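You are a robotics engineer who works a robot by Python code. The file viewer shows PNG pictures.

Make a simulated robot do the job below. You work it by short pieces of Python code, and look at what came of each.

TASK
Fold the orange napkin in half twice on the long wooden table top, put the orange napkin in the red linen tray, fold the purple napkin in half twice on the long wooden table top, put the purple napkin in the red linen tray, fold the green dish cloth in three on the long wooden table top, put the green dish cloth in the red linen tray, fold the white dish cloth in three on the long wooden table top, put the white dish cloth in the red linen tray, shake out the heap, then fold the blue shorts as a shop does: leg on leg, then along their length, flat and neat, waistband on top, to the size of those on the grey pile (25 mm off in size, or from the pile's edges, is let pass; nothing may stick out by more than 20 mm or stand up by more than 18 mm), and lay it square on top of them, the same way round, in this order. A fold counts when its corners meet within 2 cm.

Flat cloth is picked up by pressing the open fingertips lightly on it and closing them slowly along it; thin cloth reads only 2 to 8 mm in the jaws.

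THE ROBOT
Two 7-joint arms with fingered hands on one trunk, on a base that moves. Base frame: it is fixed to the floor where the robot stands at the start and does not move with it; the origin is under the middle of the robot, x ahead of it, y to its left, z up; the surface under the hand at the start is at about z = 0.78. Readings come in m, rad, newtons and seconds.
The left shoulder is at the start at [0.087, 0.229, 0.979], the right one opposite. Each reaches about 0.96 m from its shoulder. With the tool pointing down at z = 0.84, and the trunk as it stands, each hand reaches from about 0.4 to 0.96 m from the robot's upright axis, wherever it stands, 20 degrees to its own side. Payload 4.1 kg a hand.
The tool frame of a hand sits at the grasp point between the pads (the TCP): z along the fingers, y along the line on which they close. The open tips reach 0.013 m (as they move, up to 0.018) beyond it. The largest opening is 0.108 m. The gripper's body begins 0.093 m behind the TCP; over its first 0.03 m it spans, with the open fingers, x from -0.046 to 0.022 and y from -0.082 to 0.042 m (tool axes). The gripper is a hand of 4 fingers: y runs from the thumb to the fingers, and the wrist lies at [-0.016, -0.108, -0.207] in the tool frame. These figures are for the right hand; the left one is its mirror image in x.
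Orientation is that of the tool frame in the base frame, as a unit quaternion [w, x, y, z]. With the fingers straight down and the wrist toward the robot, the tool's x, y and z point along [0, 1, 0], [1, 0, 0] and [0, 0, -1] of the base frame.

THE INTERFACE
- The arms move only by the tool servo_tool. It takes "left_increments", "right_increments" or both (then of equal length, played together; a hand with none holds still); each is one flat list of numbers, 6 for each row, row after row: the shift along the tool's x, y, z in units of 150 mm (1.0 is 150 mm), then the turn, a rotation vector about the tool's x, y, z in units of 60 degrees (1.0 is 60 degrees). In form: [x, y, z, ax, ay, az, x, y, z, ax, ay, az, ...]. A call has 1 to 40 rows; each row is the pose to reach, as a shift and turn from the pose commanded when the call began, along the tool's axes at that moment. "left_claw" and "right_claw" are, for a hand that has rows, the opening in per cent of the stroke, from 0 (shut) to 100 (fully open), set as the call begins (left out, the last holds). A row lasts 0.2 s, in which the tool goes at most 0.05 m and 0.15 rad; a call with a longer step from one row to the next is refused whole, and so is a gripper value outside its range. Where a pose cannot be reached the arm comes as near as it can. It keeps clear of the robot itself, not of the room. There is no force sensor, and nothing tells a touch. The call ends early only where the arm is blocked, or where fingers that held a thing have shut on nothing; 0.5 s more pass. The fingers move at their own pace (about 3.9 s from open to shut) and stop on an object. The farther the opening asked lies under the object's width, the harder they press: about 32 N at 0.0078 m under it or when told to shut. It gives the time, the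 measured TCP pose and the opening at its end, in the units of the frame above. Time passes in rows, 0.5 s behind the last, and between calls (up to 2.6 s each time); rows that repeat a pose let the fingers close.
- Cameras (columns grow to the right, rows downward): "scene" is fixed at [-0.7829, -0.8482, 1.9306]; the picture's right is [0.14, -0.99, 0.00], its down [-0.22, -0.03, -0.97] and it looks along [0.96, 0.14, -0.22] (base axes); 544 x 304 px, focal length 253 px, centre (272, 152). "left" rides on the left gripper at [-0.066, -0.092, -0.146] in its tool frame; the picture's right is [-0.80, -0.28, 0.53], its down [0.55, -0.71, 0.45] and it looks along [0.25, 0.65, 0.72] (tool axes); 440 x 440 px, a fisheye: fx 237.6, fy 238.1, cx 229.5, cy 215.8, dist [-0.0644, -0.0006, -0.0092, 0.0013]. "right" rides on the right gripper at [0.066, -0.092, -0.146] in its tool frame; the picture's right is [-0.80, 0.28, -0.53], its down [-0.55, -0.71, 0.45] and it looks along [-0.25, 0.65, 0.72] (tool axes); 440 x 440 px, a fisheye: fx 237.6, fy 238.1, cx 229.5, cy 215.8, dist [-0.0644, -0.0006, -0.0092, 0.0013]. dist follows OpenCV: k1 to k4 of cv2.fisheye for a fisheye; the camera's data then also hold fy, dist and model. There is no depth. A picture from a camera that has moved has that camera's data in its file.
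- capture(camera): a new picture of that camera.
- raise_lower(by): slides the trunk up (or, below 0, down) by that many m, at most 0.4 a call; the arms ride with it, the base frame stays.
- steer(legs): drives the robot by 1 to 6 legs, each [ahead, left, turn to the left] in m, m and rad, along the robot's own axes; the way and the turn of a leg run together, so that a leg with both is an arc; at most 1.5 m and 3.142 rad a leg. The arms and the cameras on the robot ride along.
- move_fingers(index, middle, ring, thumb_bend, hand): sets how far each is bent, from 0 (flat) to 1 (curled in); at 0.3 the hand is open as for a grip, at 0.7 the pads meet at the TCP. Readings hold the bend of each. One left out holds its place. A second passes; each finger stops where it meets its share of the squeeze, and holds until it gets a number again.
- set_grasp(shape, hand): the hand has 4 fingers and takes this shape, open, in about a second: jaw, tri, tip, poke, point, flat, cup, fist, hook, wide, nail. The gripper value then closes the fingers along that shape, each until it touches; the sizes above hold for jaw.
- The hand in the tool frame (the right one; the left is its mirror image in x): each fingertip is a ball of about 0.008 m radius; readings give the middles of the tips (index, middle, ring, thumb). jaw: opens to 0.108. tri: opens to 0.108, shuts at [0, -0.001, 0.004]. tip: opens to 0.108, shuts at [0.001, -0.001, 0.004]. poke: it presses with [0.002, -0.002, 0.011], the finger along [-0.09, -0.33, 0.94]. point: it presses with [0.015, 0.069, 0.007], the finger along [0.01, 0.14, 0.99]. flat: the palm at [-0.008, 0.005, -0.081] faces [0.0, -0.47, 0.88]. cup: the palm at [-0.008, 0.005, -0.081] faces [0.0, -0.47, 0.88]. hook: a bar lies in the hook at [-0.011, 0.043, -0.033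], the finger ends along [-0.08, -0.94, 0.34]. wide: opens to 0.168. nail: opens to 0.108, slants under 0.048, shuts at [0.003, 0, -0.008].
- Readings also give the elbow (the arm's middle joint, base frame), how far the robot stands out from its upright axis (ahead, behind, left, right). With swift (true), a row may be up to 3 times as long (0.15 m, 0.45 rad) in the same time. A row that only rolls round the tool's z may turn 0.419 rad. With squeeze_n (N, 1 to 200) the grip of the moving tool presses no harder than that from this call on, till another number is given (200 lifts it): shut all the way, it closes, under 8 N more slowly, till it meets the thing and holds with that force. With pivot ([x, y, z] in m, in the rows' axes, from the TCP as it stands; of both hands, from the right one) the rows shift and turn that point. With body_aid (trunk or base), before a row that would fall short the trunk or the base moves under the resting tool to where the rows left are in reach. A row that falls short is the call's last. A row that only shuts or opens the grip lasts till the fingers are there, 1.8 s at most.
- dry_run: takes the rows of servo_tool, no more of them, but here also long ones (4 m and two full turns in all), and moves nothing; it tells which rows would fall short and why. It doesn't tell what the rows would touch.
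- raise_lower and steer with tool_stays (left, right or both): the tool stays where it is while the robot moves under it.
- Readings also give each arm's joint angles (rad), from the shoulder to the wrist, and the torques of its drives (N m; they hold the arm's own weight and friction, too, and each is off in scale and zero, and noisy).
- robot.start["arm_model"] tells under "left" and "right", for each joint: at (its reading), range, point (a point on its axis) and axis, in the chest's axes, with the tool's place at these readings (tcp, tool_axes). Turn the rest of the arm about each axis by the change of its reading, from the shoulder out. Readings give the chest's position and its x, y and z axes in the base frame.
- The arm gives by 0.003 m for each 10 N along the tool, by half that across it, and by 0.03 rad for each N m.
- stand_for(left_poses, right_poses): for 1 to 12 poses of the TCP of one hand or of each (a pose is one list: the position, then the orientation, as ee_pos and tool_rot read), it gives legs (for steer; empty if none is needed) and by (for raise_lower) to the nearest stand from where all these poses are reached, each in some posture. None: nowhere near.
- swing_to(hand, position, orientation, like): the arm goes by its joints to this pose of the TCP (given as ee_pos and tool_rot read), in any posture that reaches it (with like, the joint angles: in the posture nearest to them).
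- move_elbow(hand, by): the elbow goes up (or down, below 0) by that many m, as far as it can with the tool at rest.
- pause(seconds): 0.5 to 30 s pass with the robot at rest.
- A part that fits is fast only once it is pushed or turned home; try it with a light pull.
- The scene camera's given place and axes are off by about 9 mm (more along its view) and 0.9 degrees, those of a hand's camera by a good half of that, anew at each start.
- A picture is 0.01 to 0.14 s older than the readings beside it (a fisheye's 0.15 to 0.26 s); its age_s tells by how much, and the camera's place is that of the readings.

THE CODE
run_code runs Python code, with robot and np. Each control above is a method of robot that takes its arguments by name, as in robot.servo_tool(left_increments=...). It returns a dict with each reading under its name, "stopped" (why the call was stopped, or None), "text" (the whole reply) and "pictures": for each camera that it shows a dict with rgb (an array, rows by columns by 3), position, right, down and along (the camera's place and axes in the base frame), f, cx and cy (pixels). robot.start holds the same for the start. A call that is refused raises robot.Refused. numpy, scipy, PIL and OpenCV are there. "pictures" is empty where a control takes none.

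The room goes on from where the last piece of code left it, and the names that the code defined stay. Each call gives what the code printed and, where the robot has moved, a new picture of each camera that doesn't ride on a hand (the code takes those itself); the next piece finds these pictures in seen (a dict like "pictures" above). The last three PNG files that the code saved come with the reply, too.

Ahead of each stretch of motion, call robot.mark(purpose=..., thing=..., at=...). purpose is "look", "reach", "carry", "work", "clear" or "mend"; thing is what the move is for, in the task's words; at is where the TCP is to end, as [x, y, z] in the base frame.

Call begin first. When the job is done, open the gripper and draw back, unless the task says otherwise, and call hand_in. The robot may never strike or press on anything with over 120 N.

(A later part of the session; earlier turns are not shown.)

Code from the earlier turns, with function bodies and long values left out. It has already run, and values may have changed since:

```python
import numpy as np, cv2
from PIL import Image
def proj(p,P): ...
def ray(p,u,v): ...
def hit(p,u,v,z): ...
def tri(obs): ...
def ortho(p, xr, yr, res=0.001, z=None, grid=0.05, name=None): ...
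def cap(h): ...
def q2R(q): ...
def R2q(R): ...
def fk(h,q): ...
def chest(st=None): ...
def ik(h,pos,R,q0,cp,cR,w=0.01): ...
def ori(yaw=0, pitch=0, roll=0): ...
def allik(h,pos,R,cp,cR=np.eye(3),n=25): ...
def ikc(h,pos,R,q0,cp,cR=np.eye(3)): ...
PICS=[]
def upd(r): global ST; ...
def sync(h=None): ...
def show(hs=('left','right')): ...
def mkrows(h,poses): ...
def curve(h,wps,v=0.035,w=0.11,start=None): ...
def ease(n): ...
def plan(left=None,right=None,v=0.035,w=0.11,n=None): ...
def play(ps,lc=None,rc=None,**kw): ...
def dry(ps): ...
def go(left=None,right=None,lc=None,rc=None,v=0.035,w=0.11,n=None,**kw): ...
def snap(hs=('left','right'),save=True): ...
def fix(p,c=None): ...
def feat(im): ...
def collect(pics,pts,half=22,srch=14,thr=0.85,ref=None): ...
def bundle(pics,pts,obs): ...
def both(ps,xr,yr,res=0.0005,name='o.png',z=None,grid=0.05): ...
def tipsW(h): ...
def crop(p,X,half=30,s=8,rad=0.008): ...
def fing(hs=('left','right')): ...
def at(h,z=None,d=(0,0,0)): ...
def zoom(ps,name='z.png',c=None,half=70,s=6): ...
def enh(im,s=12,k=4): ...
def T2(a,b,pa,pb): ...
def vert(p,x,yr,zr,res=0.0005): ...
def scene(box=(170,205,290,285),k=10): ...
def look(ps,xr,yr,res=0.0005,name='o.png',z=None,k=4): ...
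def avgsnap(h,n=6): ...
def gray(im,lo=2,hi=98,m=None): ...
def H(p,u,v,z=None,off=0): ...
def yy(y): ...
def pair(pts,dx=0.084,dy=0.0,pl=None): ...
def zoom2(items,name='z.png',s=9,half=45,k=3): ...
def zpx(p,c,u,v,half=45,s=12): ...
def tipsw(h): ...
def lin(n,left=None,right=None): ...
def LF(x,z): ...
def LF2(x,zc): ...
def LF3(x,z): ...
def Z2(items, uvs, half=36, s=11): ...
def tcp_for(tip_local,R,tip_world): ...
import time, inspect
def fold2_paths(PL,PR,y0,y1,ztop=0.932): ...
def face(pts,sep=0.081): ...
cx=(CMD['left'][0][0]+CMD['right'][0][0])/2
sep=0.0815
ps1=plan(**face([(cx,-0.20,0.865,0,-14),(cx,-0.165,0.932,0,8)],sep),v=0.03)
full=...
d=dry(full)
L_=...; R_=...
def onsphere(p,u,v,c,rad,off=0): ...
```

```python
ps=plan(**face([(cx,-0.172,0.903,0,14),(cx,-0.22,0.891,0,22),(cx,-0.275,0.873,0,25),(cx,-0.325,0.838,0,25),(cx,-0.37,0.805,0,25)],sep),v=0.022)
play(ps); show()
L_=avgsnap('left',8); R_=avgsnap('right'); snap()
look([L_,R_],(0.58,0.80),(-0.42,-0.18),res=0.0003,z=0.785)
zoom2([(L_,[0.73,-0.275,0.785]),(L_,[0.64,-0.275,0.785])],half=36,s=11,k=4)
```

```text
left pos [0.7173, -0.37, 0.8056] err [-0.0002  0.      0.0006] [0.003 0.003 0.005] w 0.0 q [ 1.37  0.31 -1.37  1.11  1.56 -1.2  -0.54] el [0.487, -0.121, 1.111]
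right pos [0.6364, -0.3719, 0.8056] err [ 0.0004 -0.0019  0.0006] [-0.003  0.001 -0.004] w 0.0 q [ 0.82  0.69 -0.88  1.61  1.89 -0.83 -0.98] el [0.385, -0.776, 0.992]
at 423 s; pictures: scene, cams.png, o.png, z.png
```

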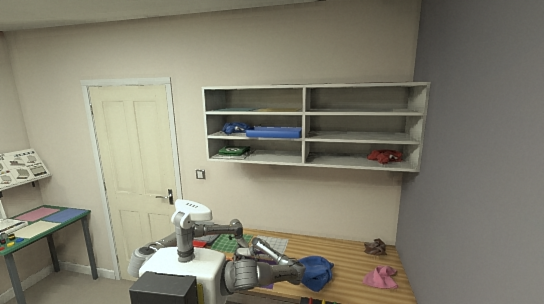

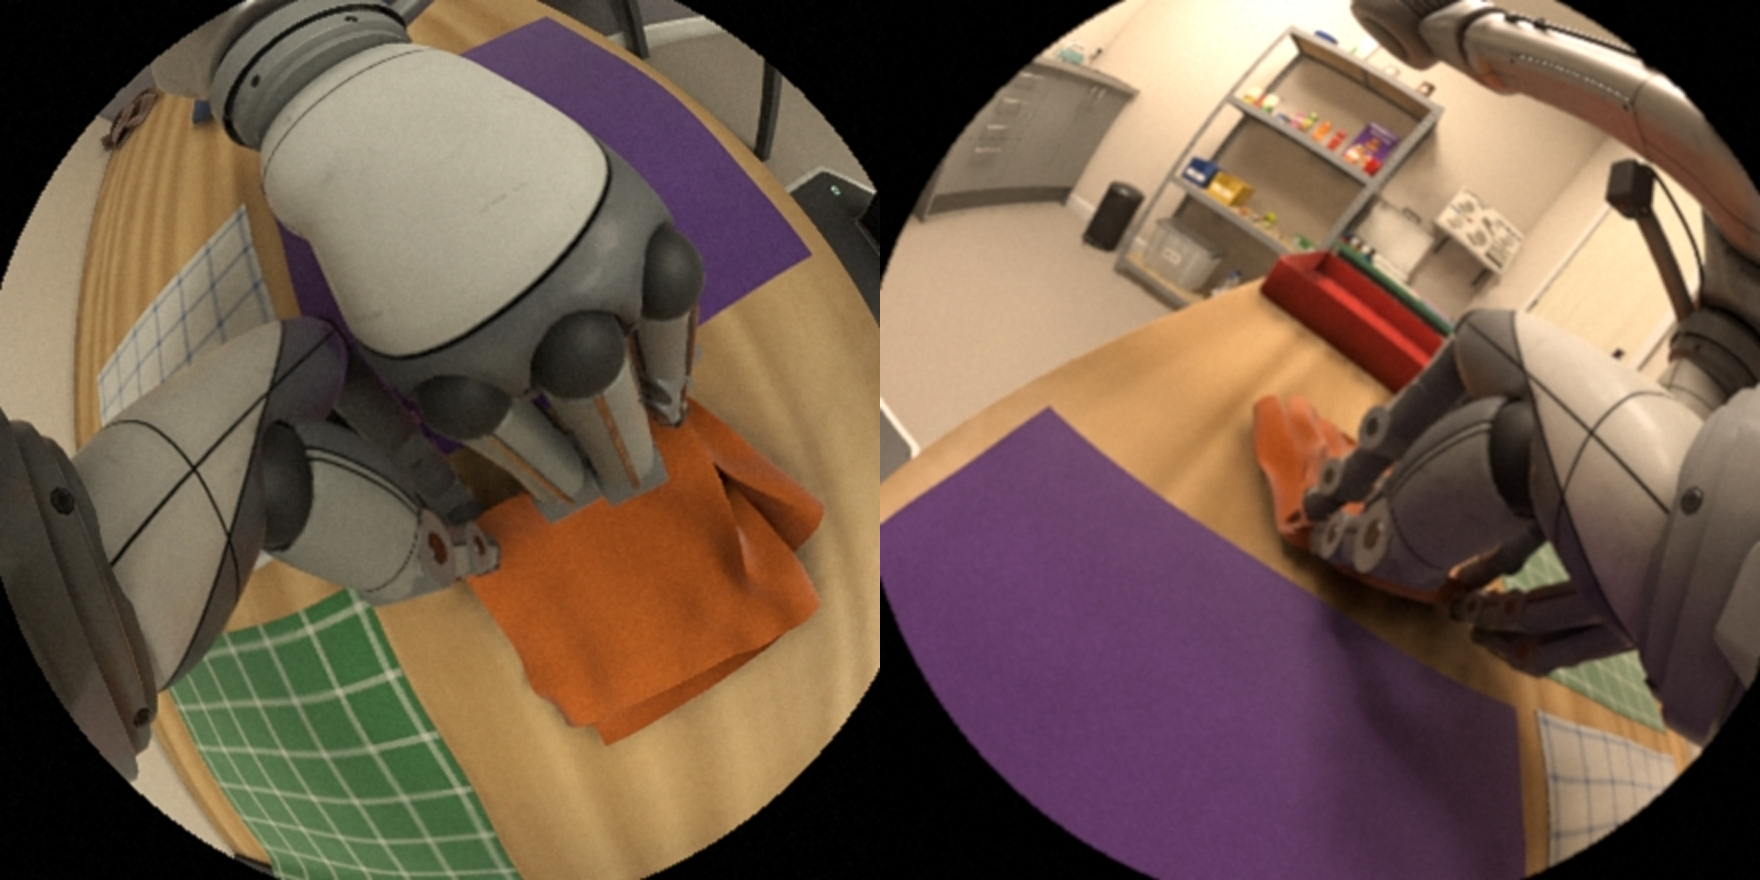

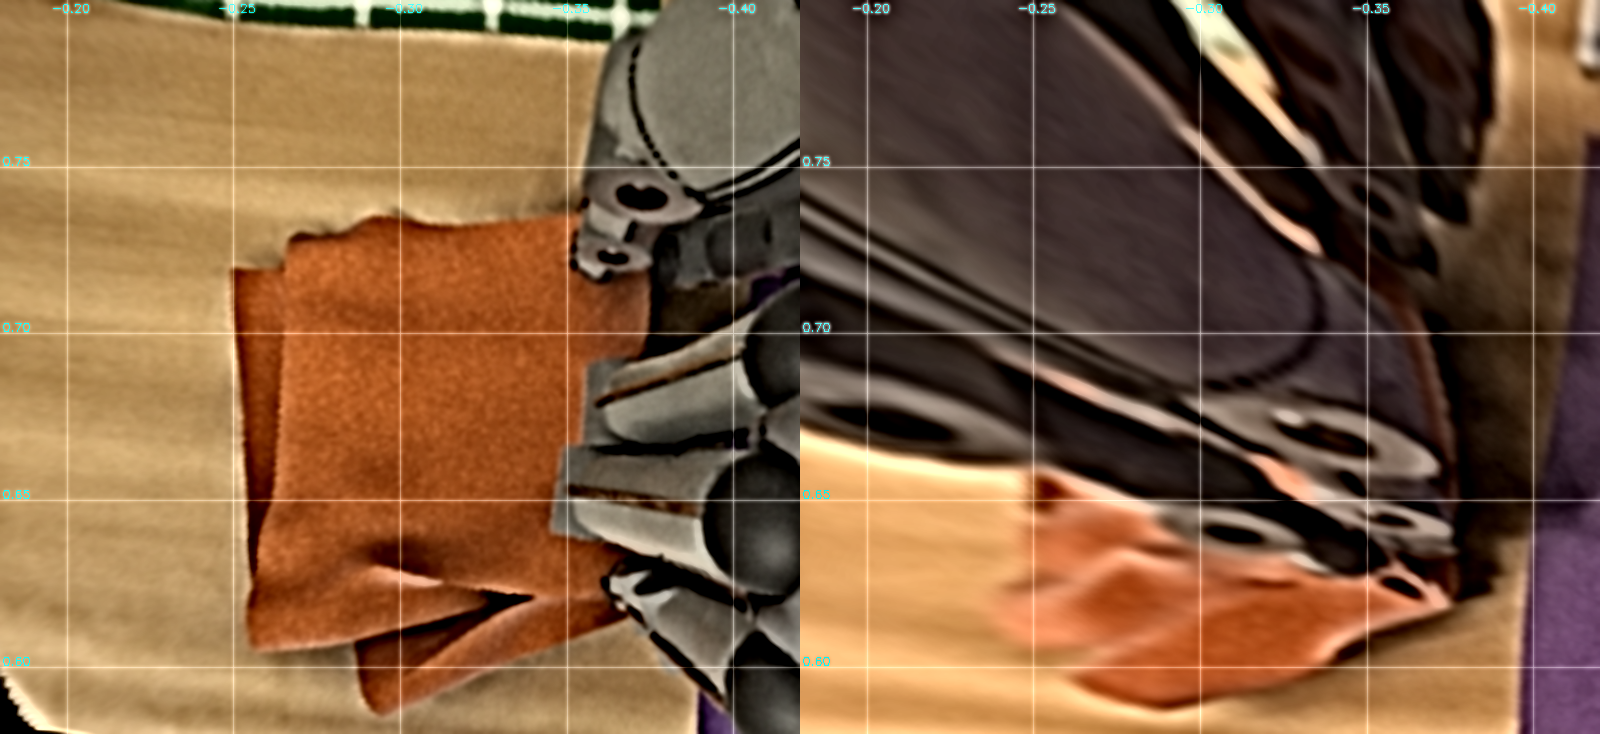

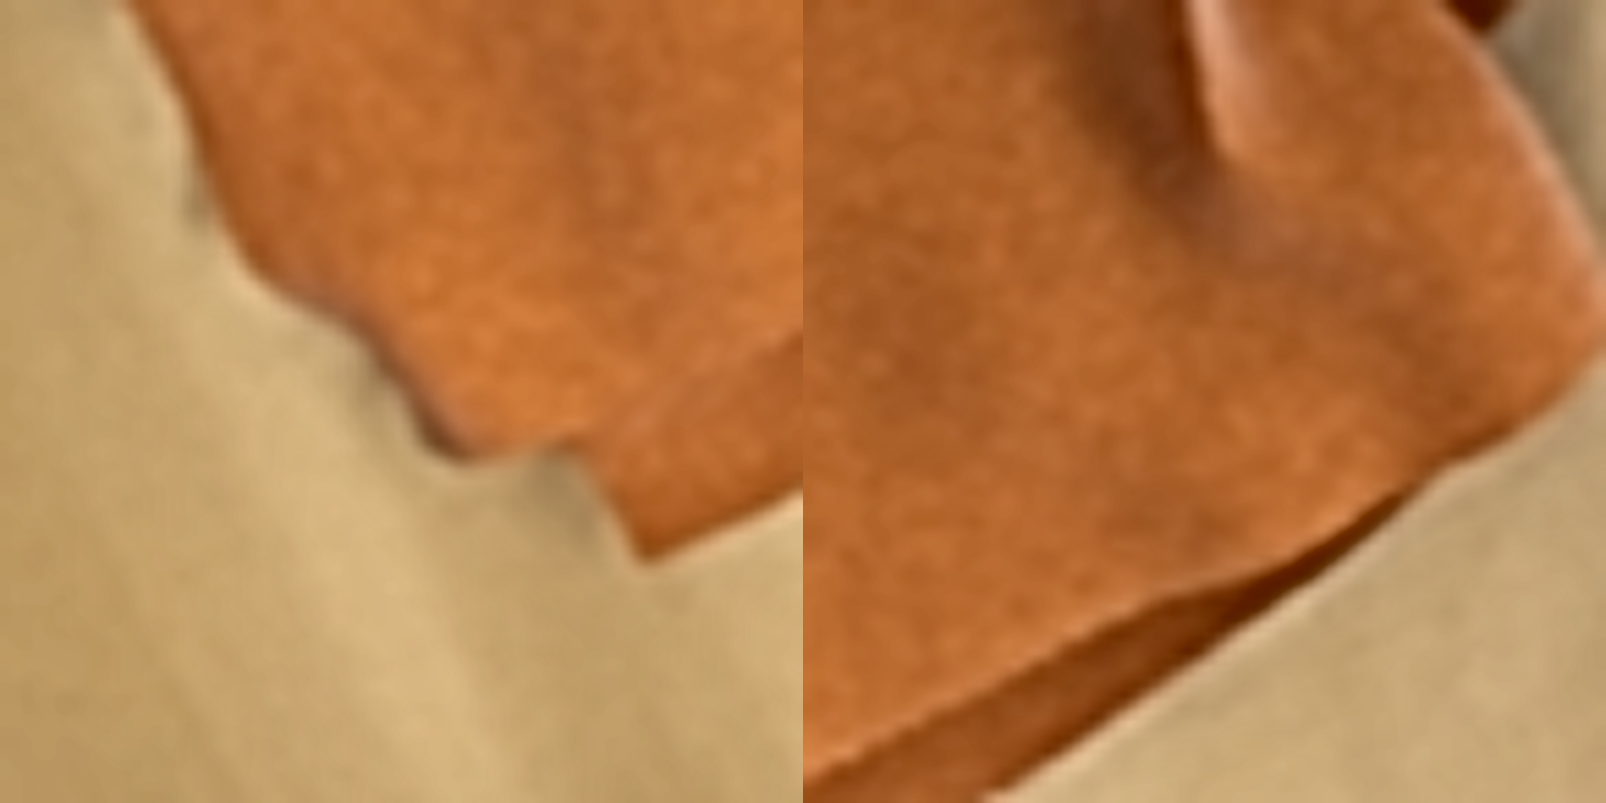

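```python
R_=avgsnap('right',10)
zoom2([(R_,[0.62,-0.30,0.785]),(L_,[0.61,-0.30,0.785])],half=36,s=11,k=4)
```

```text
at 423 s; pictures: z.png
```

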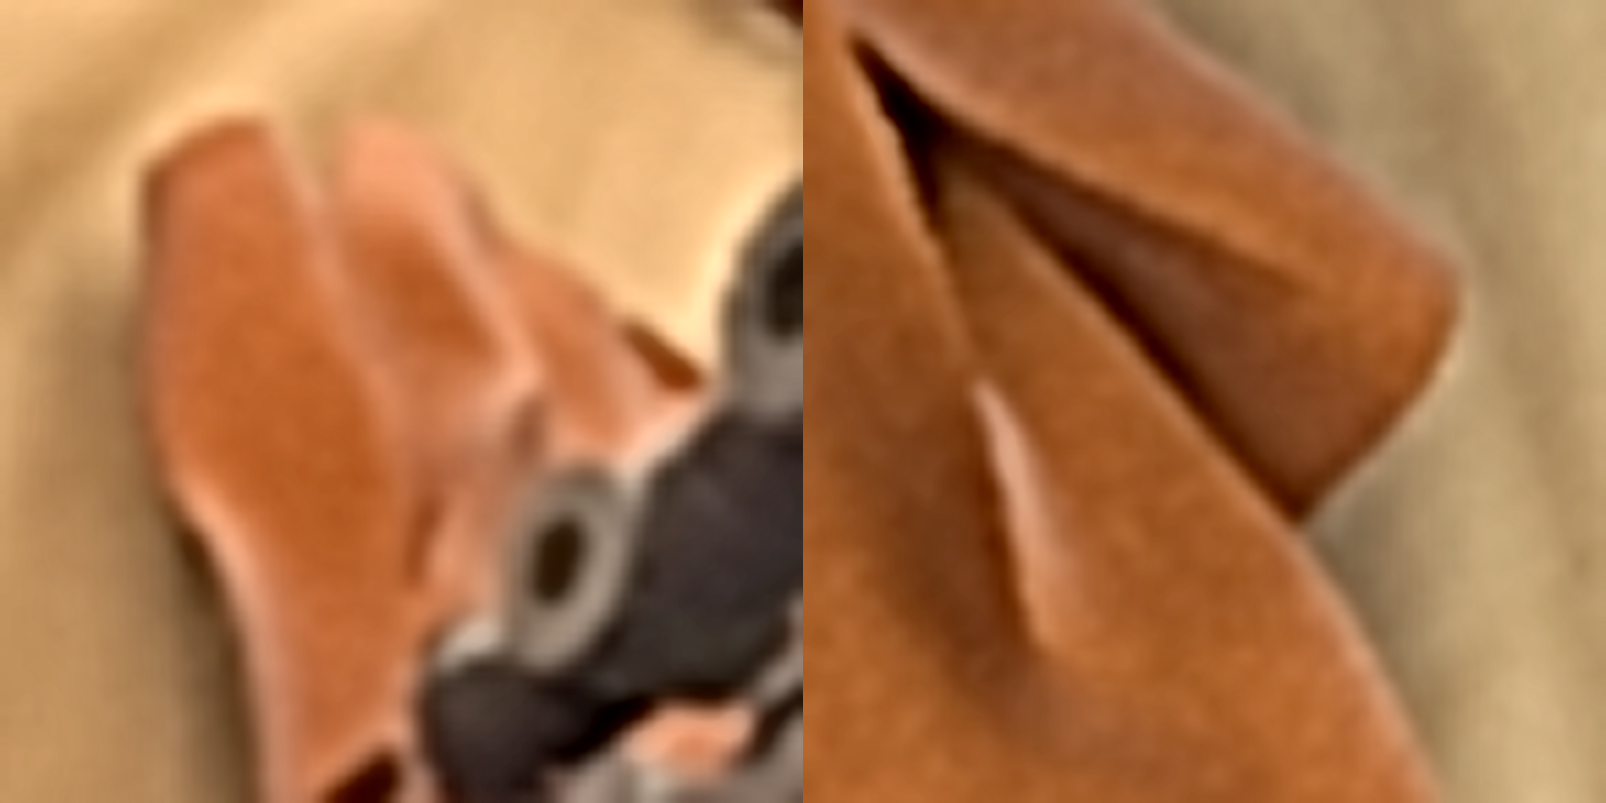

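```python
ps=plan(**face([(cx,-0.384,0.800,0,27),(cx,-0.394,0.7965,0,28)],sep),v=0.008)
play(ps); show()
L_=avgsnap('left',8); R_=avgsnap('right',8); snap()
look([L_,R_],(0.56,0.78),(-0.44,-0.20),res=0.0003,z=0.785)
print(len(PICS))
for i,p in enumerate(PICS[:70]): print(i,p['hand'],np.round(p['tcp'],3),np.round(p['R'].apply([0,0,1]),2),np.round(p['R'].apply([0,1,0]),2))
```

```text
left pos [0.7172, -0.3947, 0.7967] err [-0.0003 -0.0007  0.0002] [-0.     0.005  0.005] w 0.0 q [ 1.39  0.2  -1.38  0.98  1.54 -1.23 -0.55] el [0.483, -0.164, 1.107]
right pos [0.6361, -0.3954, 0.7992] err [ 0.0001 -0.0014  0.0027] [ 0.003  0.004 -0.001] w 0.0 q [ 0.77  0.71 -0.83  1.57  1.99 -0.88 -1.11] el [0.372, -0.785, 0.9829]
227
0 left [ 0.555 -0.094  1.129] [ 0.  0. -1.] [1. 0. 0.]
1 right [ 0.46  -0.494  0.978] [ 0.  0. -1.] [1. 0. 0.]
2 left [ 0.574 -0.445  1.349] [-0.  0. -1.] [ 1.  0. -0.]
3 right [ 0.48  -0.844  1.199] [-0.  0. -1.] [ 1.  0. -0.]
4 left [ 0.565 -0.164  0.93 ] [ 0.  0. -1.] [ 1. -0.  0.]
5 right [ 0.56  -0.385  0.93 ] [-0. -0. -1.] [ 1.  0. -0.]
6 left [ 0.578 -0.165  0.804] [-0.  0. -1.] [ 1.    0.01 -0.  ]
7 right [ 0.573 -0.37   0.803] [ 0.  0. -1.] [1. 0. 0.]
8 left [ 0.578 -0.166  0.793] [-0.  0. -1.] [ 1.    0.01 -0.  ]
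9 right [ 0.573 -0.369  0.793] [ 0.  0. -1.] [1. 0. 0.]
10 left [ 0.578 -0.166  0.794] [ 0.   -0.01 -1.  ] [ 1.  0. -0.]
11 right [ 0.572 -0.369  0.794] [ 0.    0.01 -1.  ] [1. 0. 0.]
12 left [ 0.66  -0.168  0.873] [-0. -0. -1.] [ 1.  0. -0.]
13 right [ 0.655 -0.372  0.873] [ 0.  0. -1.] [1. 0. 0.]
14 left [ 0.762 -0.174  0.809] [-0. -0. -1.] [ 1.  0. -0.]
15 right [ 0.755 -0.378  0.809] [ 0.    0.01 -1.  ] [1. 0. 0.]
16 left [ 0.747 -0.177  0.815] [-0. -0. -1.] [ 1.    0.01 -0.  ]
17 right [ 0.738 -0.38   0.814] [ 0.    0.01 -1.  ] [1. 0. 0.]
18 left [ 0.735 -0.171  0.89 ] [-0. -0. -1.] [ 1.    0.01 -0.  ]
19 right [ 0.725 -0.385  0.89 ] [ 0.  0. -1.] [1. 0. 0.]
20 left [ 0.685 -0.167  0.794] [ 0.  0. -1.] [1.   0.01 0.  ]
21 right [ 0.676 -0.362  0.794] [ 0.01  0.   -1.  ] [1.   0.   0.01]
22 left [ 0.684 -0.169  0.794] [-0. -0. -1.] [ 1.  0. -0.]
23 right [ 0.675 -0.362  0.794] [ 0.01  0.01 -1.  ] [1.   0.   0.01]
24 left [ 0.741 -0.147  0.945] [-0. -0. -1.] [ 1.  0. -0.]
25 right [ 0.738 -0.346  0.945] [ 0.  0. -1.] [1. 0. 0.]
26 left [ 0.741 -0.147  0.945] [-0. -0. -1.] [ 1.    0.01 -0.  ]
27 right [ 0.695 -0.3    0.86 ] [ 0.11  0.46 -0.88] [ 0.97 -0.24 -0.  ]
28 left [ 0.741 -0.147  0.945] [-0. -0. -1.] [ 1.  0. -0.]
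29 right [ 0.686 -0.276  0.8  ] [ 0.09  0.34 -0.94] [ 0.97 -0.24  0.  ]
30 left [ 0.741 -0.147  0.945] [-0. -0. -1.] [ 1.    0.01 -0.  ]
31 right [ 0.686 -0.276  0.8  ] [ 0.09  0.34 -0.94] [ 0.97 -0.24  0.  ]
32 left [ 0.741 -0.147  0.945] [-0. -0. -1.] [ 1.  0. -0.]
33 right [ 0.735 -0.346  0.945] [ 0.    0.01 -1.  ] [ 1. -0. -0.]
34 left [ 0.6   -0.148  0.812] [ 0.34 -0.   -0.94] [0.94 0.   0.34]
35 right [ 0.6   -0.348  0.811] [ 0.34  0.   -0.94] [ 0.94 -0.    0.34]
36 left [ 0.61  -0.145  0.891] [ 0.08  0.   -1.  ] [1.   0.   0.08]
37 right [ 0.61  -0.354  0.89 ] [ 0.09  0.01 -1.  ] [ 1.   -0.    0.09]
38 left [ 0.704 -0.184  0.793] [-0. -0. -1.] [-0.03 -1.    0.  ]
39 right [ 0.6   -0.43   0.899] [ 0.    0.01 -1.  ] [0.5  0.86 0.01]
40 left [ 0.704 -0.183  0.792] [-0. -0. -1.] [-0.03 -1.    0.  ]
41 right [ 0.6  -0.43  0.9 ] [ 0.    0.01 -1.  ] [0.5  0.86 0.01]
42 left [ 0.63  -0.171  0.865] [-0.  0. -1.] [-0.03 -1.    0.  ]
43 right [ 0.6   -0.43   0.899] [ 0.    0.01 -1.  ] [0.5  0.86 0.01]
44 left [ 0.525 -0.165  0.826] [-0.  0. -1.] [-0.03 -1.    0.  ]
45 right [ 0.6   -0.429  0.899] [ 0.    0.01 -1.  ] [0.5  0.86 0.01]
46 left [ 0.66  -0.155  0.87 ] [-0.  0. -1.] [-0.03 -1.    0.  ]
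47 right [ 0.655 -0.39   0.87 ] [-0.  0. -1.] [ 0.14  0.99 -0.  ]
48 left [ 0.676 -0.166  0.793] [-0.01 -0.   -1.  ] [-0.14 -0.99  0.  ]
49 right [ 0.648 -0.362  0.793] [ 0.  0. -1.] [0.14 0.99 0.  ]
50 left [ 0.675 -0.176  0.793] [-0.01 -0.   -1.  ] [-0.14 -0.99  0.  ]
51 right [ 0.651 -0.352  0.793] [ 0.  0. -1.] [0.14 0.99 0.  ]
52 left [ 0.672 -0.173  0.794] [-0.01 -0.05 -1.  ] [-0.13 -0.99  0.05]
53 right [ 0.65  -0.352  0.793] [ 0.  0. -1.] [0.14 0.99 0.  ]
54 left [ 0.673 -0.172  0.794] [-0.01 -0.05 -1.  ] [-0.14 -0.99  0.05]
55 right [ 0.65  -0.352  0.793] [ 0.  0. -1.] [0.14 0.99 0.  ]
56 left [ 0.673 -0.176  0.793] [ 0.   -0.01 -1.  ] [-0.14 -0.99  0.01]
57 right [ 0.65  -0.352  0.793] [ 0.  0. -1.] [0.14 0.99 0.  ]
58 left [ 0.672 -0.177  0.794] [-0.01 -0.02 -1.  ] [-0.13 -0.99  0.02]
59 right [ 0.65  -0.352  0.793] [ 0.  0. -1.] [0.14 0.99 0.  ]
60 left [ 0.676 -0.165  0.881] [-0.01 -0.01 -1.  ] [-0.03 -1.    0.01]
61 right [ 0.67  -0.344  0.88 ] [ 0.  0. -1.] [0.04 1.   0.  ]
62 left [ 0.722 -0.152  1.07 ] [-0.01 -0.01 -1.  ] [ 0.01 -1.    0.01]
63 right [ 0.72  -0.339  1.07 ] [ 0.    0.01 -1.  ] [0.01 1.   0.01]
64 left [ 0.586 -0.153  0.926] [-0.01 -0.   -1.  ] [ 0.01 -1.    0.  ]
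65 right [ 0.585 -0.338  0.925] [ 0.  0. -1.] [0.01 1.   0.  ]
66 left [ 0.61  -0.146  0.836] [-0.01 -0.01 -1.  ] [ 0.   -1.    0.01]
67 right [ 0.609 -0.331  0.835] [-0.  0. -1.] [0.01 1.   0.  ]
68 left [ 0.525 -0.146  0.906] [-0.   -0.01 -1.  ] [ 0.01 -1.    0.01]
69 right [ 0.525 -0.331  0.906] [ 0.  0. -1.] [0.01 1.   0.  ]
at 424 s; pictures: scene, cams.png, o.png
```

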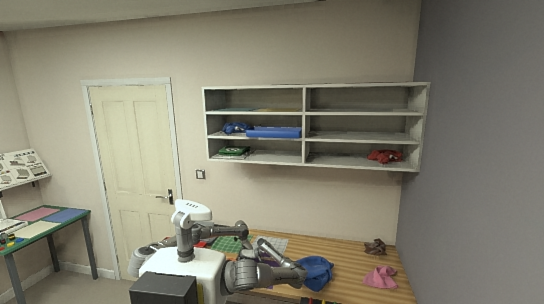

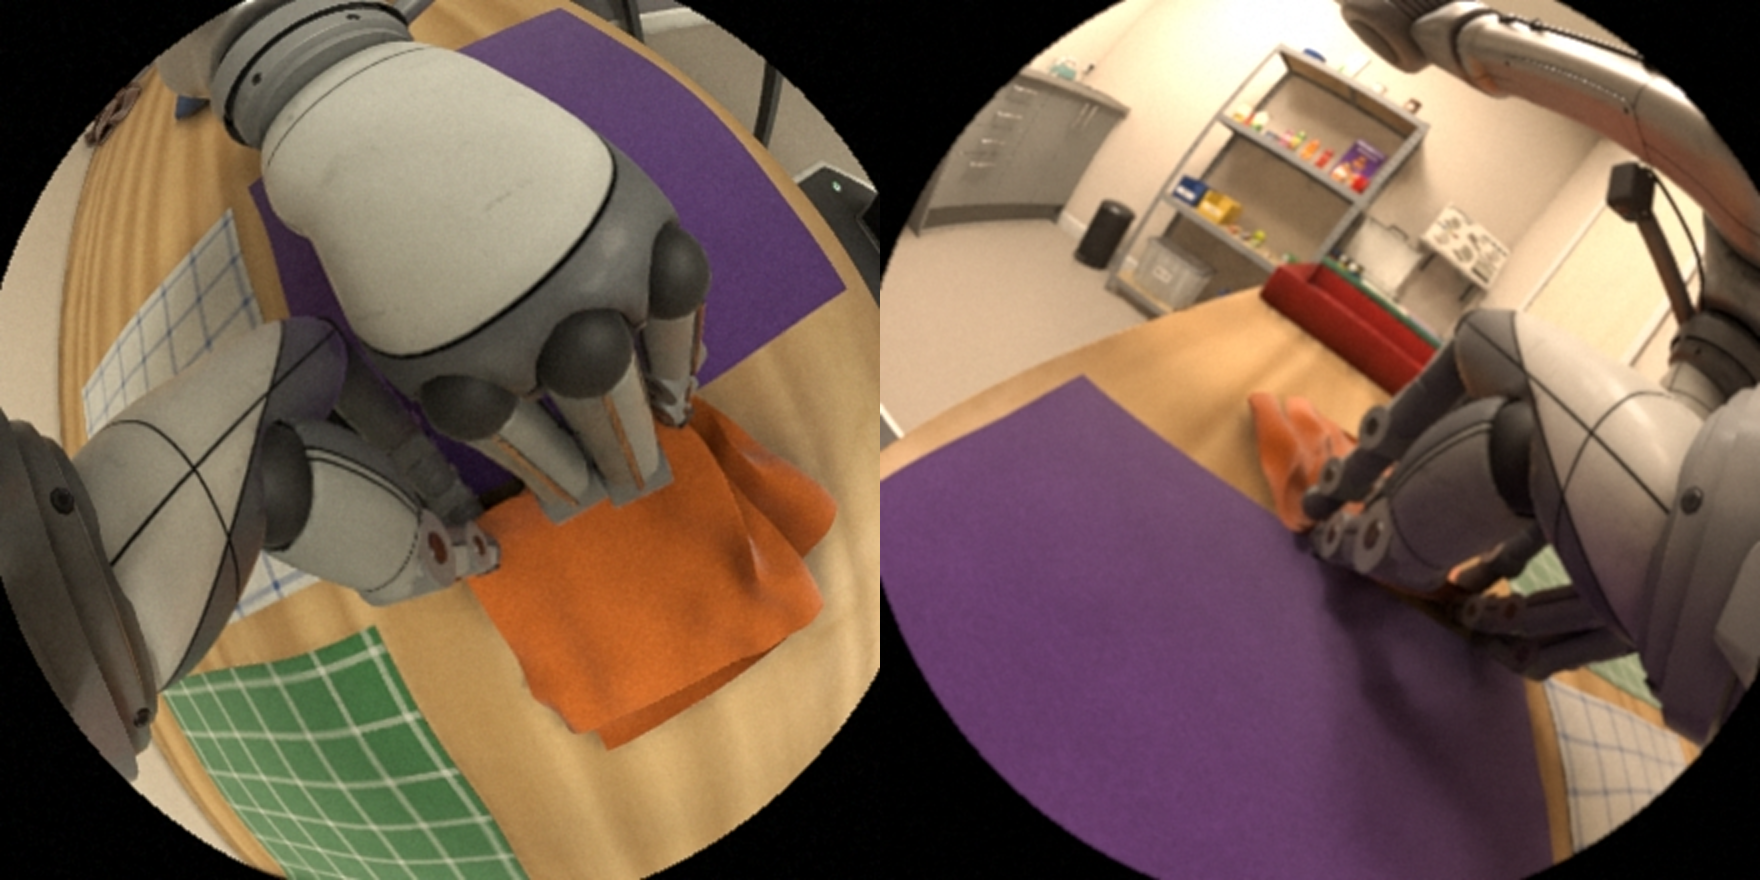

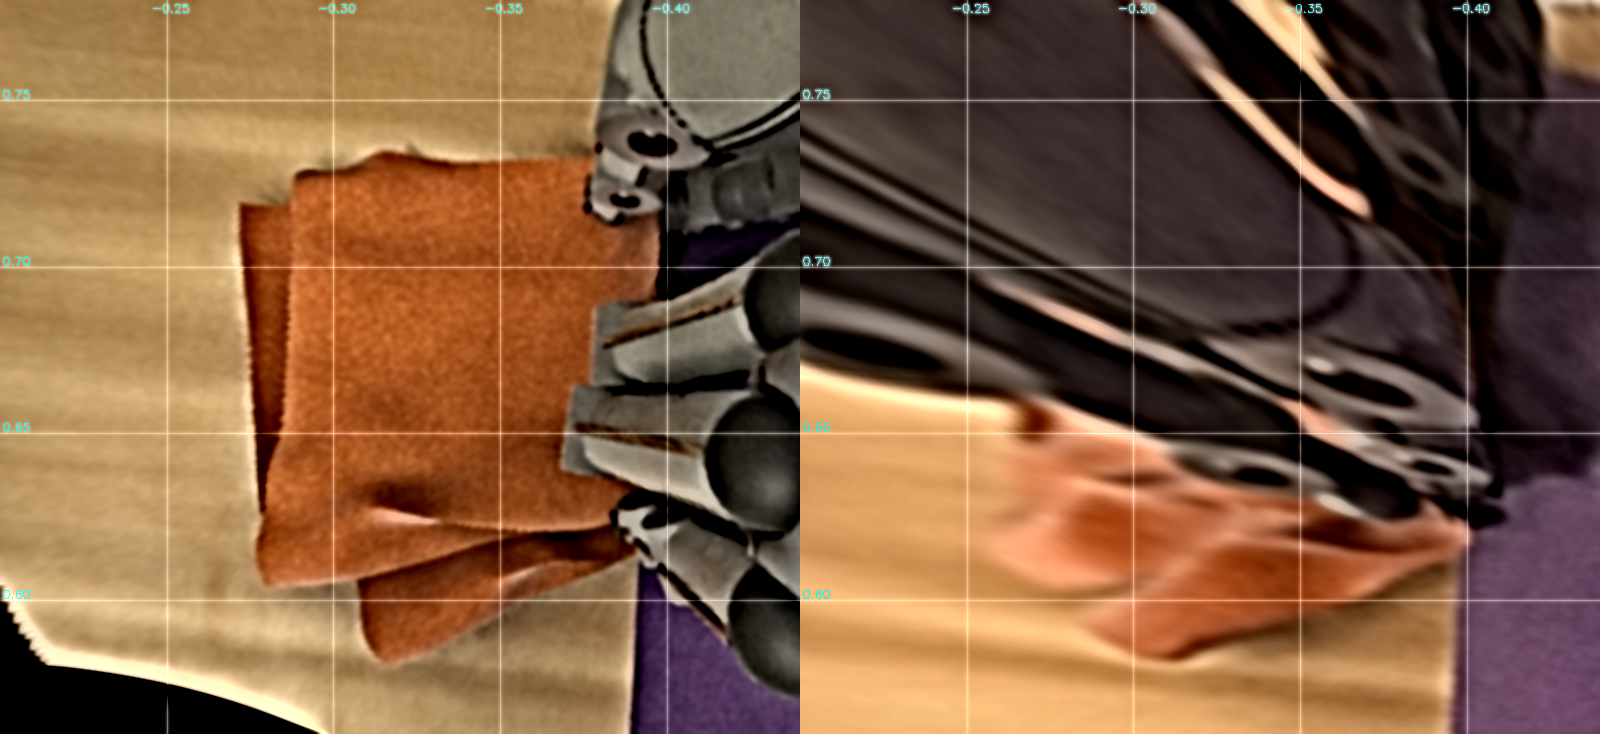

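```python
for i,p in enumerate(PICS):
    if 70<=i<150: print(i,p['hand'][0],np.round(p['tcp'],3),np.round(p['R'].apply([0,0,1]),2),np.round(p['R'].apply([0,1,0]),2))
```

```text
70 l [ 0.636 -0.146  0.804] [-0.01 -0.01 -1.  ] [ 0.   -1.    0.01]
71 r [ 0.635 -0.33   0.803] [ 0.    0.01 -1.  ] [0.01 1.   0.01]
72 l [ 0.631 -0.13   0.793] [-0.   -0.02 -1.  ] [ 0.   -1.    0.02]
73 r [ 0.631 -0.337  0.794] [ 0.    0.01 -1.  ] [0.01 1.   0.01]
74 l [ 0.65 -0.14  0.87] [-0.01 -0.01 -1.  ] [ 0.   -1.    0.01]
75 r [ 0.63 -0.33  0.87] [-0.    0.01 -1.  ] [0.01 1.   0.01]
76 l [ 0.629 -0.134  0.794] [-0.01  0.14 -0.99] [ 0.   -0.99 -0.14]
77 r [ 0.622 -0.3    0.793] [-0.    0.01 -1.  ] [0.   1.   0.01]
78 l [ 0.626 -0.108  0.794] [-0.01  0.14 -0.99] [ 0.01 -0.99 -0.14]
79 r [ 0.622 -0.299  0.793] [-0.    0.01 -1.  ] [0.   1.   0.01]
80 l [ 0.63  -0.134  0.866] [-0. -0. -1.] [ 0. -1.  0.]
81 r [ 0.61  -0.31   0.865] [-0.    0.01 -1.  ] [0.   1.   0.01]
82 l [ 0.66  -0.15   0.865] [-0. -0. -1.] [ 0. -1.  0.]
83 r [ 0.568 -0.316  0.797] [ 0.    0.02 -1.  ] [0.   1.   0.02]
84 l [ 0.66  -0.15   0.865] [-0. -0. -1.] [ 0. -1.  0.]
85 r [ 0.56 -0.31  0.86] [ 0.    0.02 -1.  ] [0.   1.   0.02]
86 l [ 0.63  -0.232  0.812] [-0.01 -0.02 -1.  ] [ 0.   -1.    0.02]
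87 r [ 0.541 -0.231  0.813] [ 0.    0.02 -1.  ] [0.   1.   0.02]
88 l [ 0.626 -0.232  0.794] [ 0.   -0.01 -1.  ] [ 0.   -1.    0.01]
89 r [ 0.541 -0.232  0.794] [ 0.    0.02 -1.  ] [-0.    1.    0.02]
90 l [ 0.625 -0.232  0.794] [ 0.   -0.02 -1.  ] [ 0.   -1.    0.02]
91 r [ 0.541 -0.232  0.793] [ 0.    0.02 -1.  ] [-0.    1.    0.02]
92 l [ 0.665 -0.21   0.931] [-0.01 -0.02 -1.  ] [ 0.   -1.    0.02]
93 r [ 0.58  -0.21   0.931] [-0.    0.01 -1.  ] [0.   1.   0.01]
94 l [ 0.664 -0.346  0.805] [-0.01  0.43 -0.9 ] [ 0.   -0.9  -0.43]
95 r [ 0.58  -0.347  0.805] [ 0.    0.46 -0.89] [0.   0.89 0.46]
96 l [ 0.664 -0.344  0.935] [-0.01 -0.01 -1.  ] [ 0.   -1.    0.01]
97 r [ 0.579 -0.346  0.935] [-0.    0.01 -1.  ] [0.   1.   0.01]
98 l [ 0.664 -0.185  0.804] [-0.   -0.45 -0.89] [ 0.   -0.89  0.45]
99 r [ 0.58  -0.185  0.805] [-0.   -0.42 -0.91] [ 0.    0.91 -0.42]
100 l [ 0.7   -0.15   0.875] [-0.   -0.01 -1.  ] [ 0.01 -1.    0.01]
101 r [ 0.6   -0.3    0.885] [ 0.    0.01 -1.  ] [0.   1.   0.01]
102 l [ 0.615 -0.182  0.794] [-0.   -0.03 -1.  ] [ 0.1  -0.99  0.03]
103 l [ 0.615 -0.183  0.794] [-0.   -0.02 -1.  ] [ 0.1  -0.99  0.02]
104 r [ 0.62  -0.6    0.908] [ 0.  0. -1.] [0.94 0.34 0.  ]
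105 l [ 0.631 -0.19   0.916] [ 0.11 -0.41 -0.91] [ 0.24 -0.88  0.42]
106 r [ 0.62  -0.6    0.908] [ 0.  0. -1.] [0.94 0.34 0.  ]
107 l [ 0.785 -0.018  0.944] [ 0.37 -0.03 -0.93] [ 0.93 -0.08  0.37]
108 l [ 0.628 -0.005  0.808] [ 0.31 -0.03 -0.95] [ 0.95 -0.08  0.31]
109 l [0.63  0.005 0.944] [-0.21  0.01 -0.98] [ 0.97 -0.08 -0.21]
110 l [ 0.775 -0.004  0.809] [-0.38  0.03 -0.92] [ 0.92 -0.08 -0.38]
111 l [ 0.65  -0.345  0.807] [-0.    0.41 -0.91] [-0.   -0.91 -0.41]
112 r [ 0.62  -0.6    0.909] [ 0.  0. -1.] [0.94 0.34 0.  ]
113 l [ 0.731 -0.218  0.885] [-0.01 -0.   -1.  ] [ 0. -1.  0.]
114 r [ 0.61  -0.419  0.88 ] [ 0.  0. -1.] [0.04 1.   0.  ]
115 l [ 0.733 -0.273  0.793] [ 0.08  0.06 -0.99] [ 0.   -1.   -0.06]
116 r [ 0.599 -0.256  0.793] [ 0.    0.01 -1.  ] [0.   1.   0.01]
117 l [ 0.719 -0.225  0.794] [ 0.08  0.06 -0.99] [ 0.   -1.   -0.06]
118 r [ 0.599 -0.256  0.794] [ 0.    0.01 -1.  ] [-0.    1.    0.01]
119 l [ 0.719 -0.225  0.794] [ 0.08  0.06 -0.99] [ 0.   -1.   -0.06]
120 r [ 0.599 -0.256  0.794] [ 0.    0.01 -1.  ] [-0.    1.    0.01]
121 l [ 0.725 -0.216  0.87 ] [-0.01 -0.02 -1.  ] [ 0.   -1.    0.02]
122 r [ 0.6   -0.269  0.87 ] [ 0.    0.02 -1.  ] [0.   1.   0.02]
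123 l [ 0.681 -0.221  0.797] [ 0.01 -0.05 -1.  ] [ 0.29 -0.96  0.05]
124 r [ 0.604 -0.251  0.797] [-0.01  0.01 -1.  ] [-0.29  0.96  0.02]
125 l [ 0.693 -0.257  0.85 ] [ 0.01 -0.05 -1.  ] [ 0.29 -0.95  0.05]
126 r [ 0.617 -0.288  0.85 ] [-0.    0.02 -1.  ] [-0.29  0.96  0.02]
127 l [ 0.719 -0.385  1.03 ] [-0.01 -0.02 -1.  ] [ 0.01 -1.    0.02]
128 r [ 0.634 -0.385  1.03 ] [ 0.    0.02 -1.  ] [0.   1.   0.02]
129 l [ 0.718 -0.162  0.8  ] [-0.01 -0.02 -1.  ] [ 0.01 -1.    0.02]
130 r [ 0.635 -0.161  0.802] [ 0.    0.02 -1.  ] [0.   1.   0.02]
131 l [ 0.725 -0.19   0.9  ] [-0.01 -0.02 -1.  ] [ 0.18 -0.98  0.02]
132 r [ 0.63  -0.27   0.901] [ 0.    0.02 -1.  ] [0.17 0.99 0.02]
133 l [ 0.669 -0.167  0.806] [ 0.01 -0.   -1.  ] [1.   0.07 0.01]
134 r [ 0.654 -0.362  0.807] [ 0.01  0.   -1.  ] [1.   0.05 0.01]
135 l [ 0.668 -0.14   0.793] [ 0. -0. -1.] [0.98 0.2  0.  ]
136 r [ 0.653 -0.371  0.794] [ 0.02  0.   -1.  ] [1.   0.05 0.02]
137 l [ 0.688 -0.14   0.791] [ 0.02  0.   -1.  ] [0.98 0.19 0.02]
138 r [ 0.653 -0.37   0.793] [ 0.01  0.   -1.  ] [1.   0.05 0.01]
139 l [ 0.715 -0.271  0.88 ] [ 0.01 -0.01 -1.  ] [ 0.65 -0.76  0.01]
140 r [ 0.735 -0.41   0.845] [ 0.06  0.67 -0.74] [0.07 0.74 0.67]
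141 l [ 0.722 -0.147  0.8  ] [-0.   -0.01 -1.  ] [ 1.  0. -0.]
142 r [ 0.703 -0.345  0.801] [ 0.    0.01 -1.  ] [ 1. -0.  0.]
143 l [ 0.712 -0.147  0.791] [ 0.02 -0.01 -1.  ] [1.   0.   0.02]
144 r [ 0.689 -0.344  0.791] [ 0.01  0.01 -1.  ] [ 1.   -0.    0.01]
145 l [ 0.676 -0.146  0.834] [ 0.02 -0.   -1.  ] [1.   0.   0.02]
146 r [ 0.664 -0.345  0.835] [ 0.01  0.01 -1.  ] [ 1.   -0.    0.01]
147 l [ 0.718 -0.145  0.794] [ 0.01 -0.   -1.  ] [1.   0.   0.01]
148 r [ 0.695 -0.347  0.792] [ 0.02  0.01 -1.  ] [ 1.   -0.    0.02]
149 l [ 0.718 -0.145  0.794] [ 0.01 -0.   -1.  ] [1.   0.   0.01]
at 424 s; pictures: none, as the robot has not moved
```

```python
def grid(ids,name,sz=600):
    ims=[cv2.resize(PICS[i]['rgb'],(sz,sz),interpolation=cv2.INTER_CUBIC) for i in ids]
    n=len(ims); c=(n+1)//2
    while len(ims)<2*c: ims.append(np.zeros_like(ims[0]))
    Image.fromarray(np.vstack([np.hstack(ims[:c]),np.hstack(ims[c:])])).save(name)
grid([86,92,94,99,100,101],'a.png')
grid([8,14,16,18,34,36],'b.png')
```

```text
at 424 s; pictures: a.png, b.png
```

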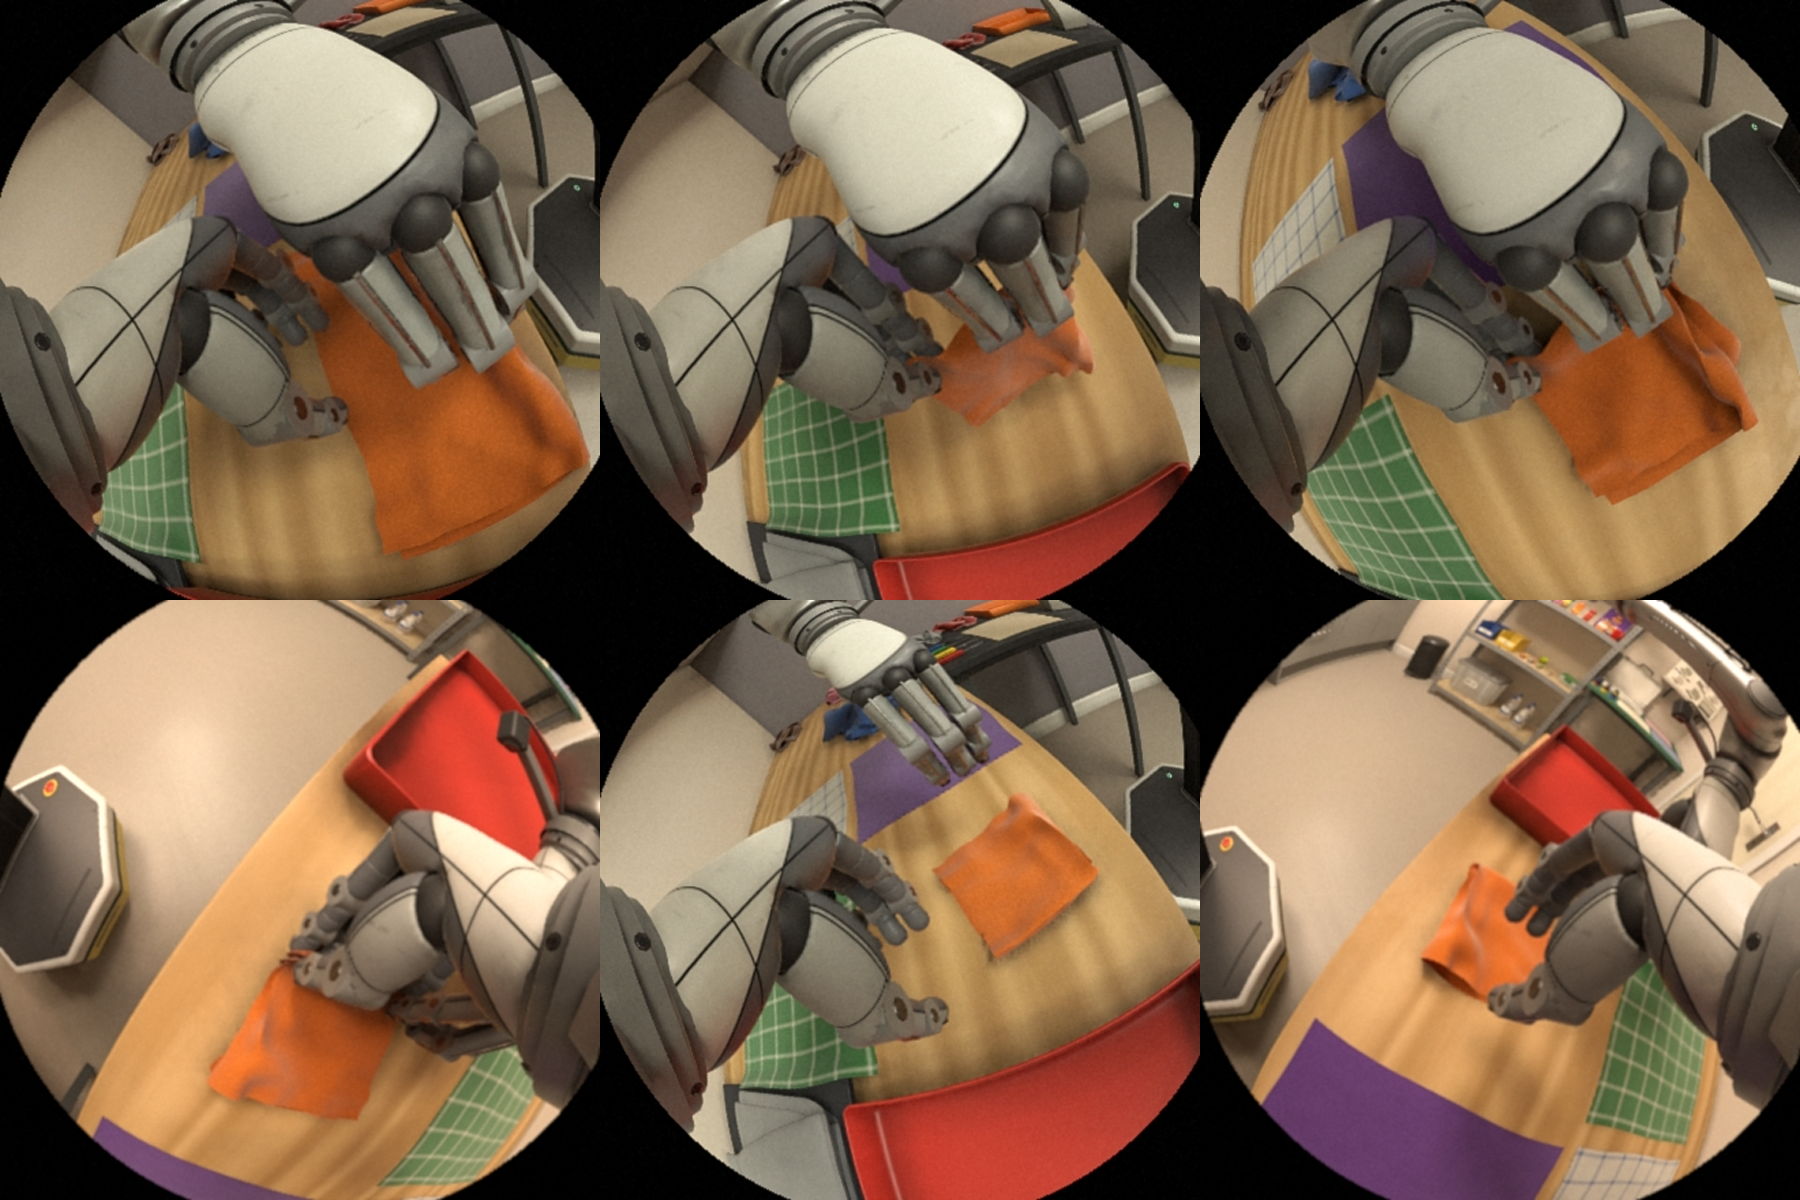

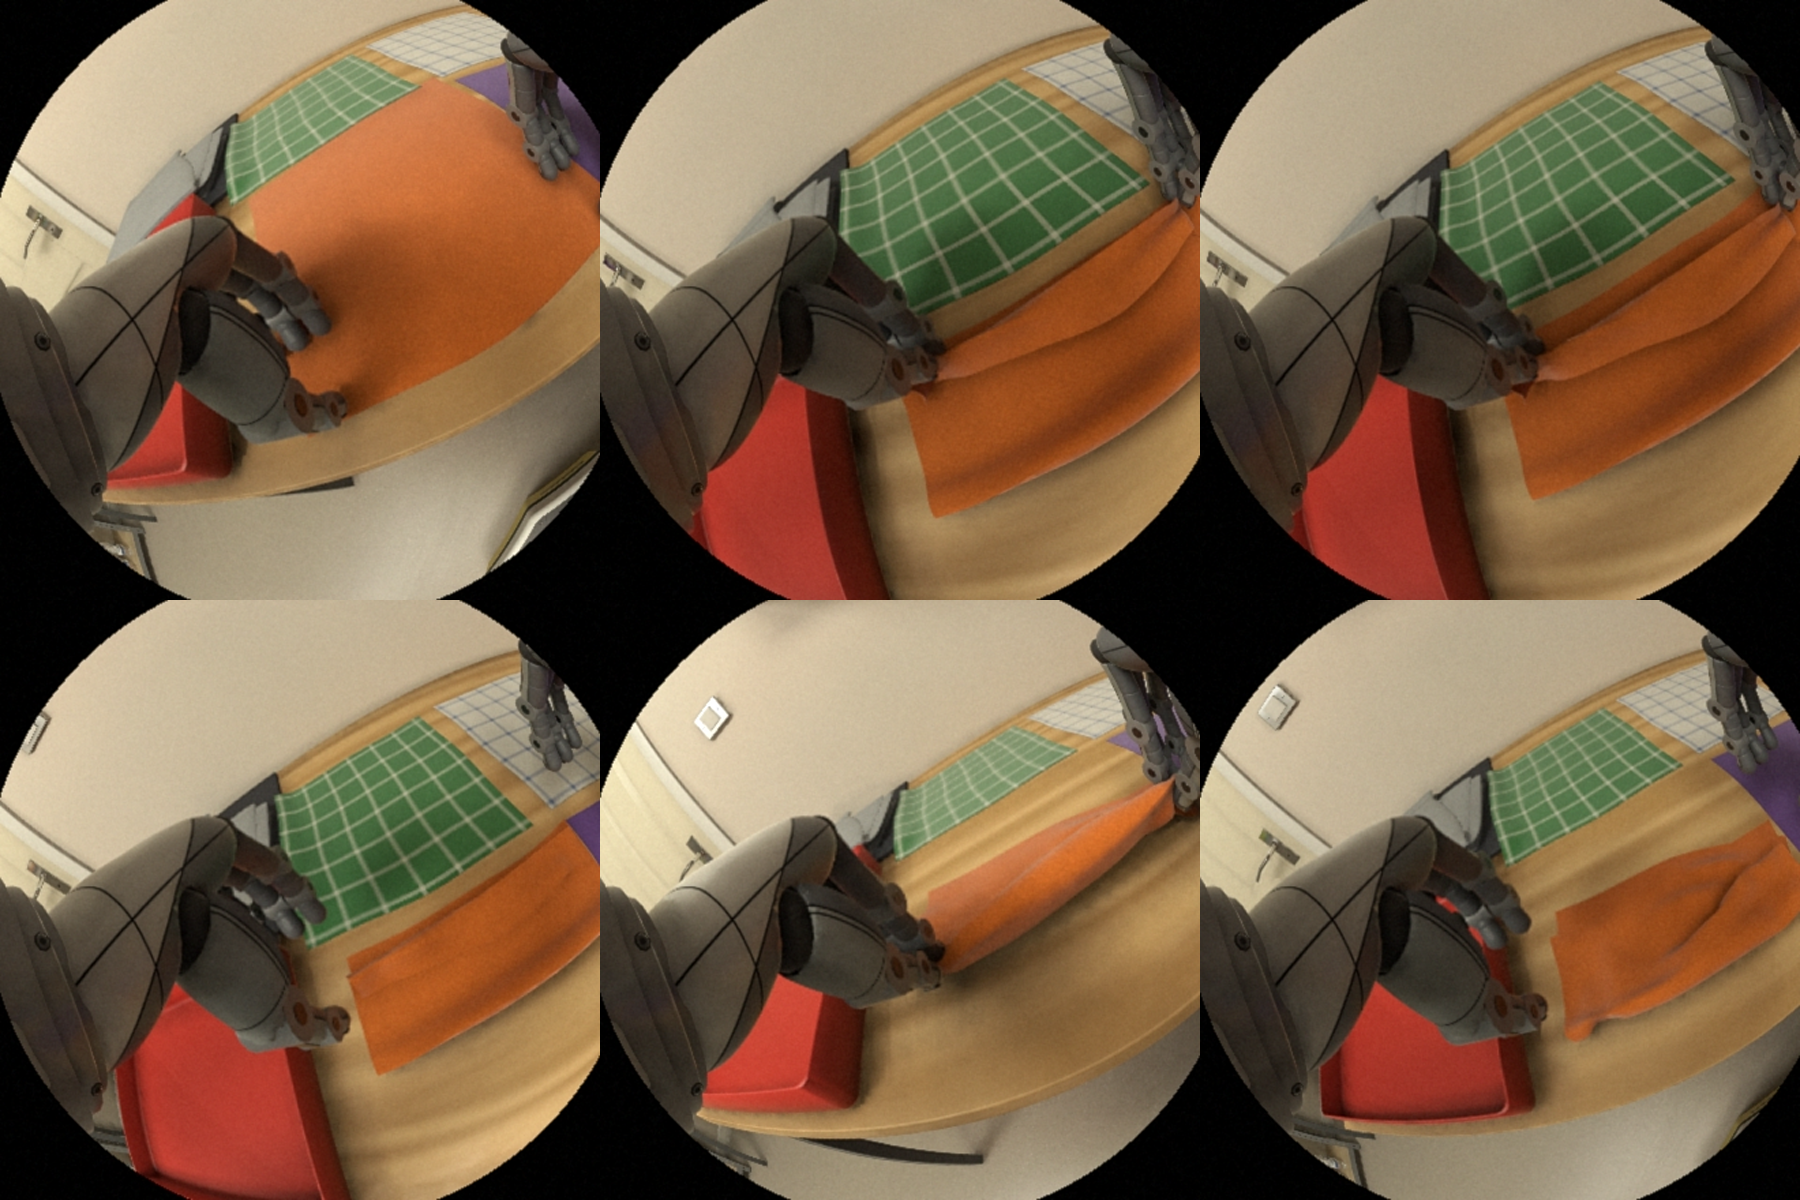

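```python
sep=0.085
pts=[(cx,-0.392,0.83,0,20),(cx,-0.392,0.88,0,6),(cx,-0.395,0.928,0,-8),(cx,-0.385,0.903,0,-16),(cx,-0.34,0.891,0,-22),(cx,-0.29,0.873,0,-25),(cx,-0.247,0.838,0,-25),(cx,-0.205,0.799,0,-25)]
robot.mark(purpose='mend',thing='orange napkin',at=[0.634,-0.205,0.799])
a=face(pts[:3],sep); b=face(pts[3:],sep)
d=dry(face(pts,sep))
if 'every row is in reach' in d['text']:
    play(plan(**a,v=0.03)); show()
    L_=avgsnap('left',3); R_=avgsnap('right',3); snap()
    Image.open('cams.png').save('hang.png')
    play(plan(**b,v=0.022)); show()
    L_=avgsnap('left',4); R_=avgsnap('right',10); snap()
    look([R_],(0.58,0.78),(-0.36,-0.16),res=0.00022,z=0.785)
```

```text
every row is in reach
left fingertips at the last pose, as now bent (base frame): [[0.717, -0.213, 0.798], [0.73, -0.21, 0.797], [0.747, -0.206, 0.799], [0.718, -0.199, 0.792]]
right fingertips at the last pose, as now bent (base frame): [[0.623, -0.205, 0.795], [0.646, -0.208, 0.796], [0.662, -0.206, 0.799], [0.633, -0.217, 0.801]]
left pos [0.7186, -0.3953, 0.9279] err [-0.0006 -0.0003 -0.0001] [ 0.003  0.006 -0.   ] w 0.0 q [ 1.27  0.54 -1.01  1.36  1.79 -1.04 -0.67] el [0.476, -0.026, 1.112]
right pos [0.6351, -0.3966, 0.9285] err [ 0.0009 -0.0016  0.0005] [0.002 0.    0.004] w 0.0 q [ 1.27  0.79 -1.12  1.81  1.65 -1.14 -0.36] el [0.45, -0.761, 1.144]
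left pos [0.7181, -0.2041, 0.7993] err [-0.0011  0.0009  0.0003] [ 0.004  0.004 -0.001] w 0.0 q [ 0.89  0.67 -0.71  1.11  2.07 -1.21 -1.35] el [0.404, 0.062, 1.011]
right pos [0.6352, -0.206, 0.7995] err [ 0.001  -0.001   0.0005] [-0.001  0.001  0.004] w 0.0 q [ 1.38  0.13 -1.38  1.2   1.43 -1.2  -0.26] el [0.477, -0.514, 1.096]
at 431 s; pictures: scene, hang.png, cams.png, o.png
```

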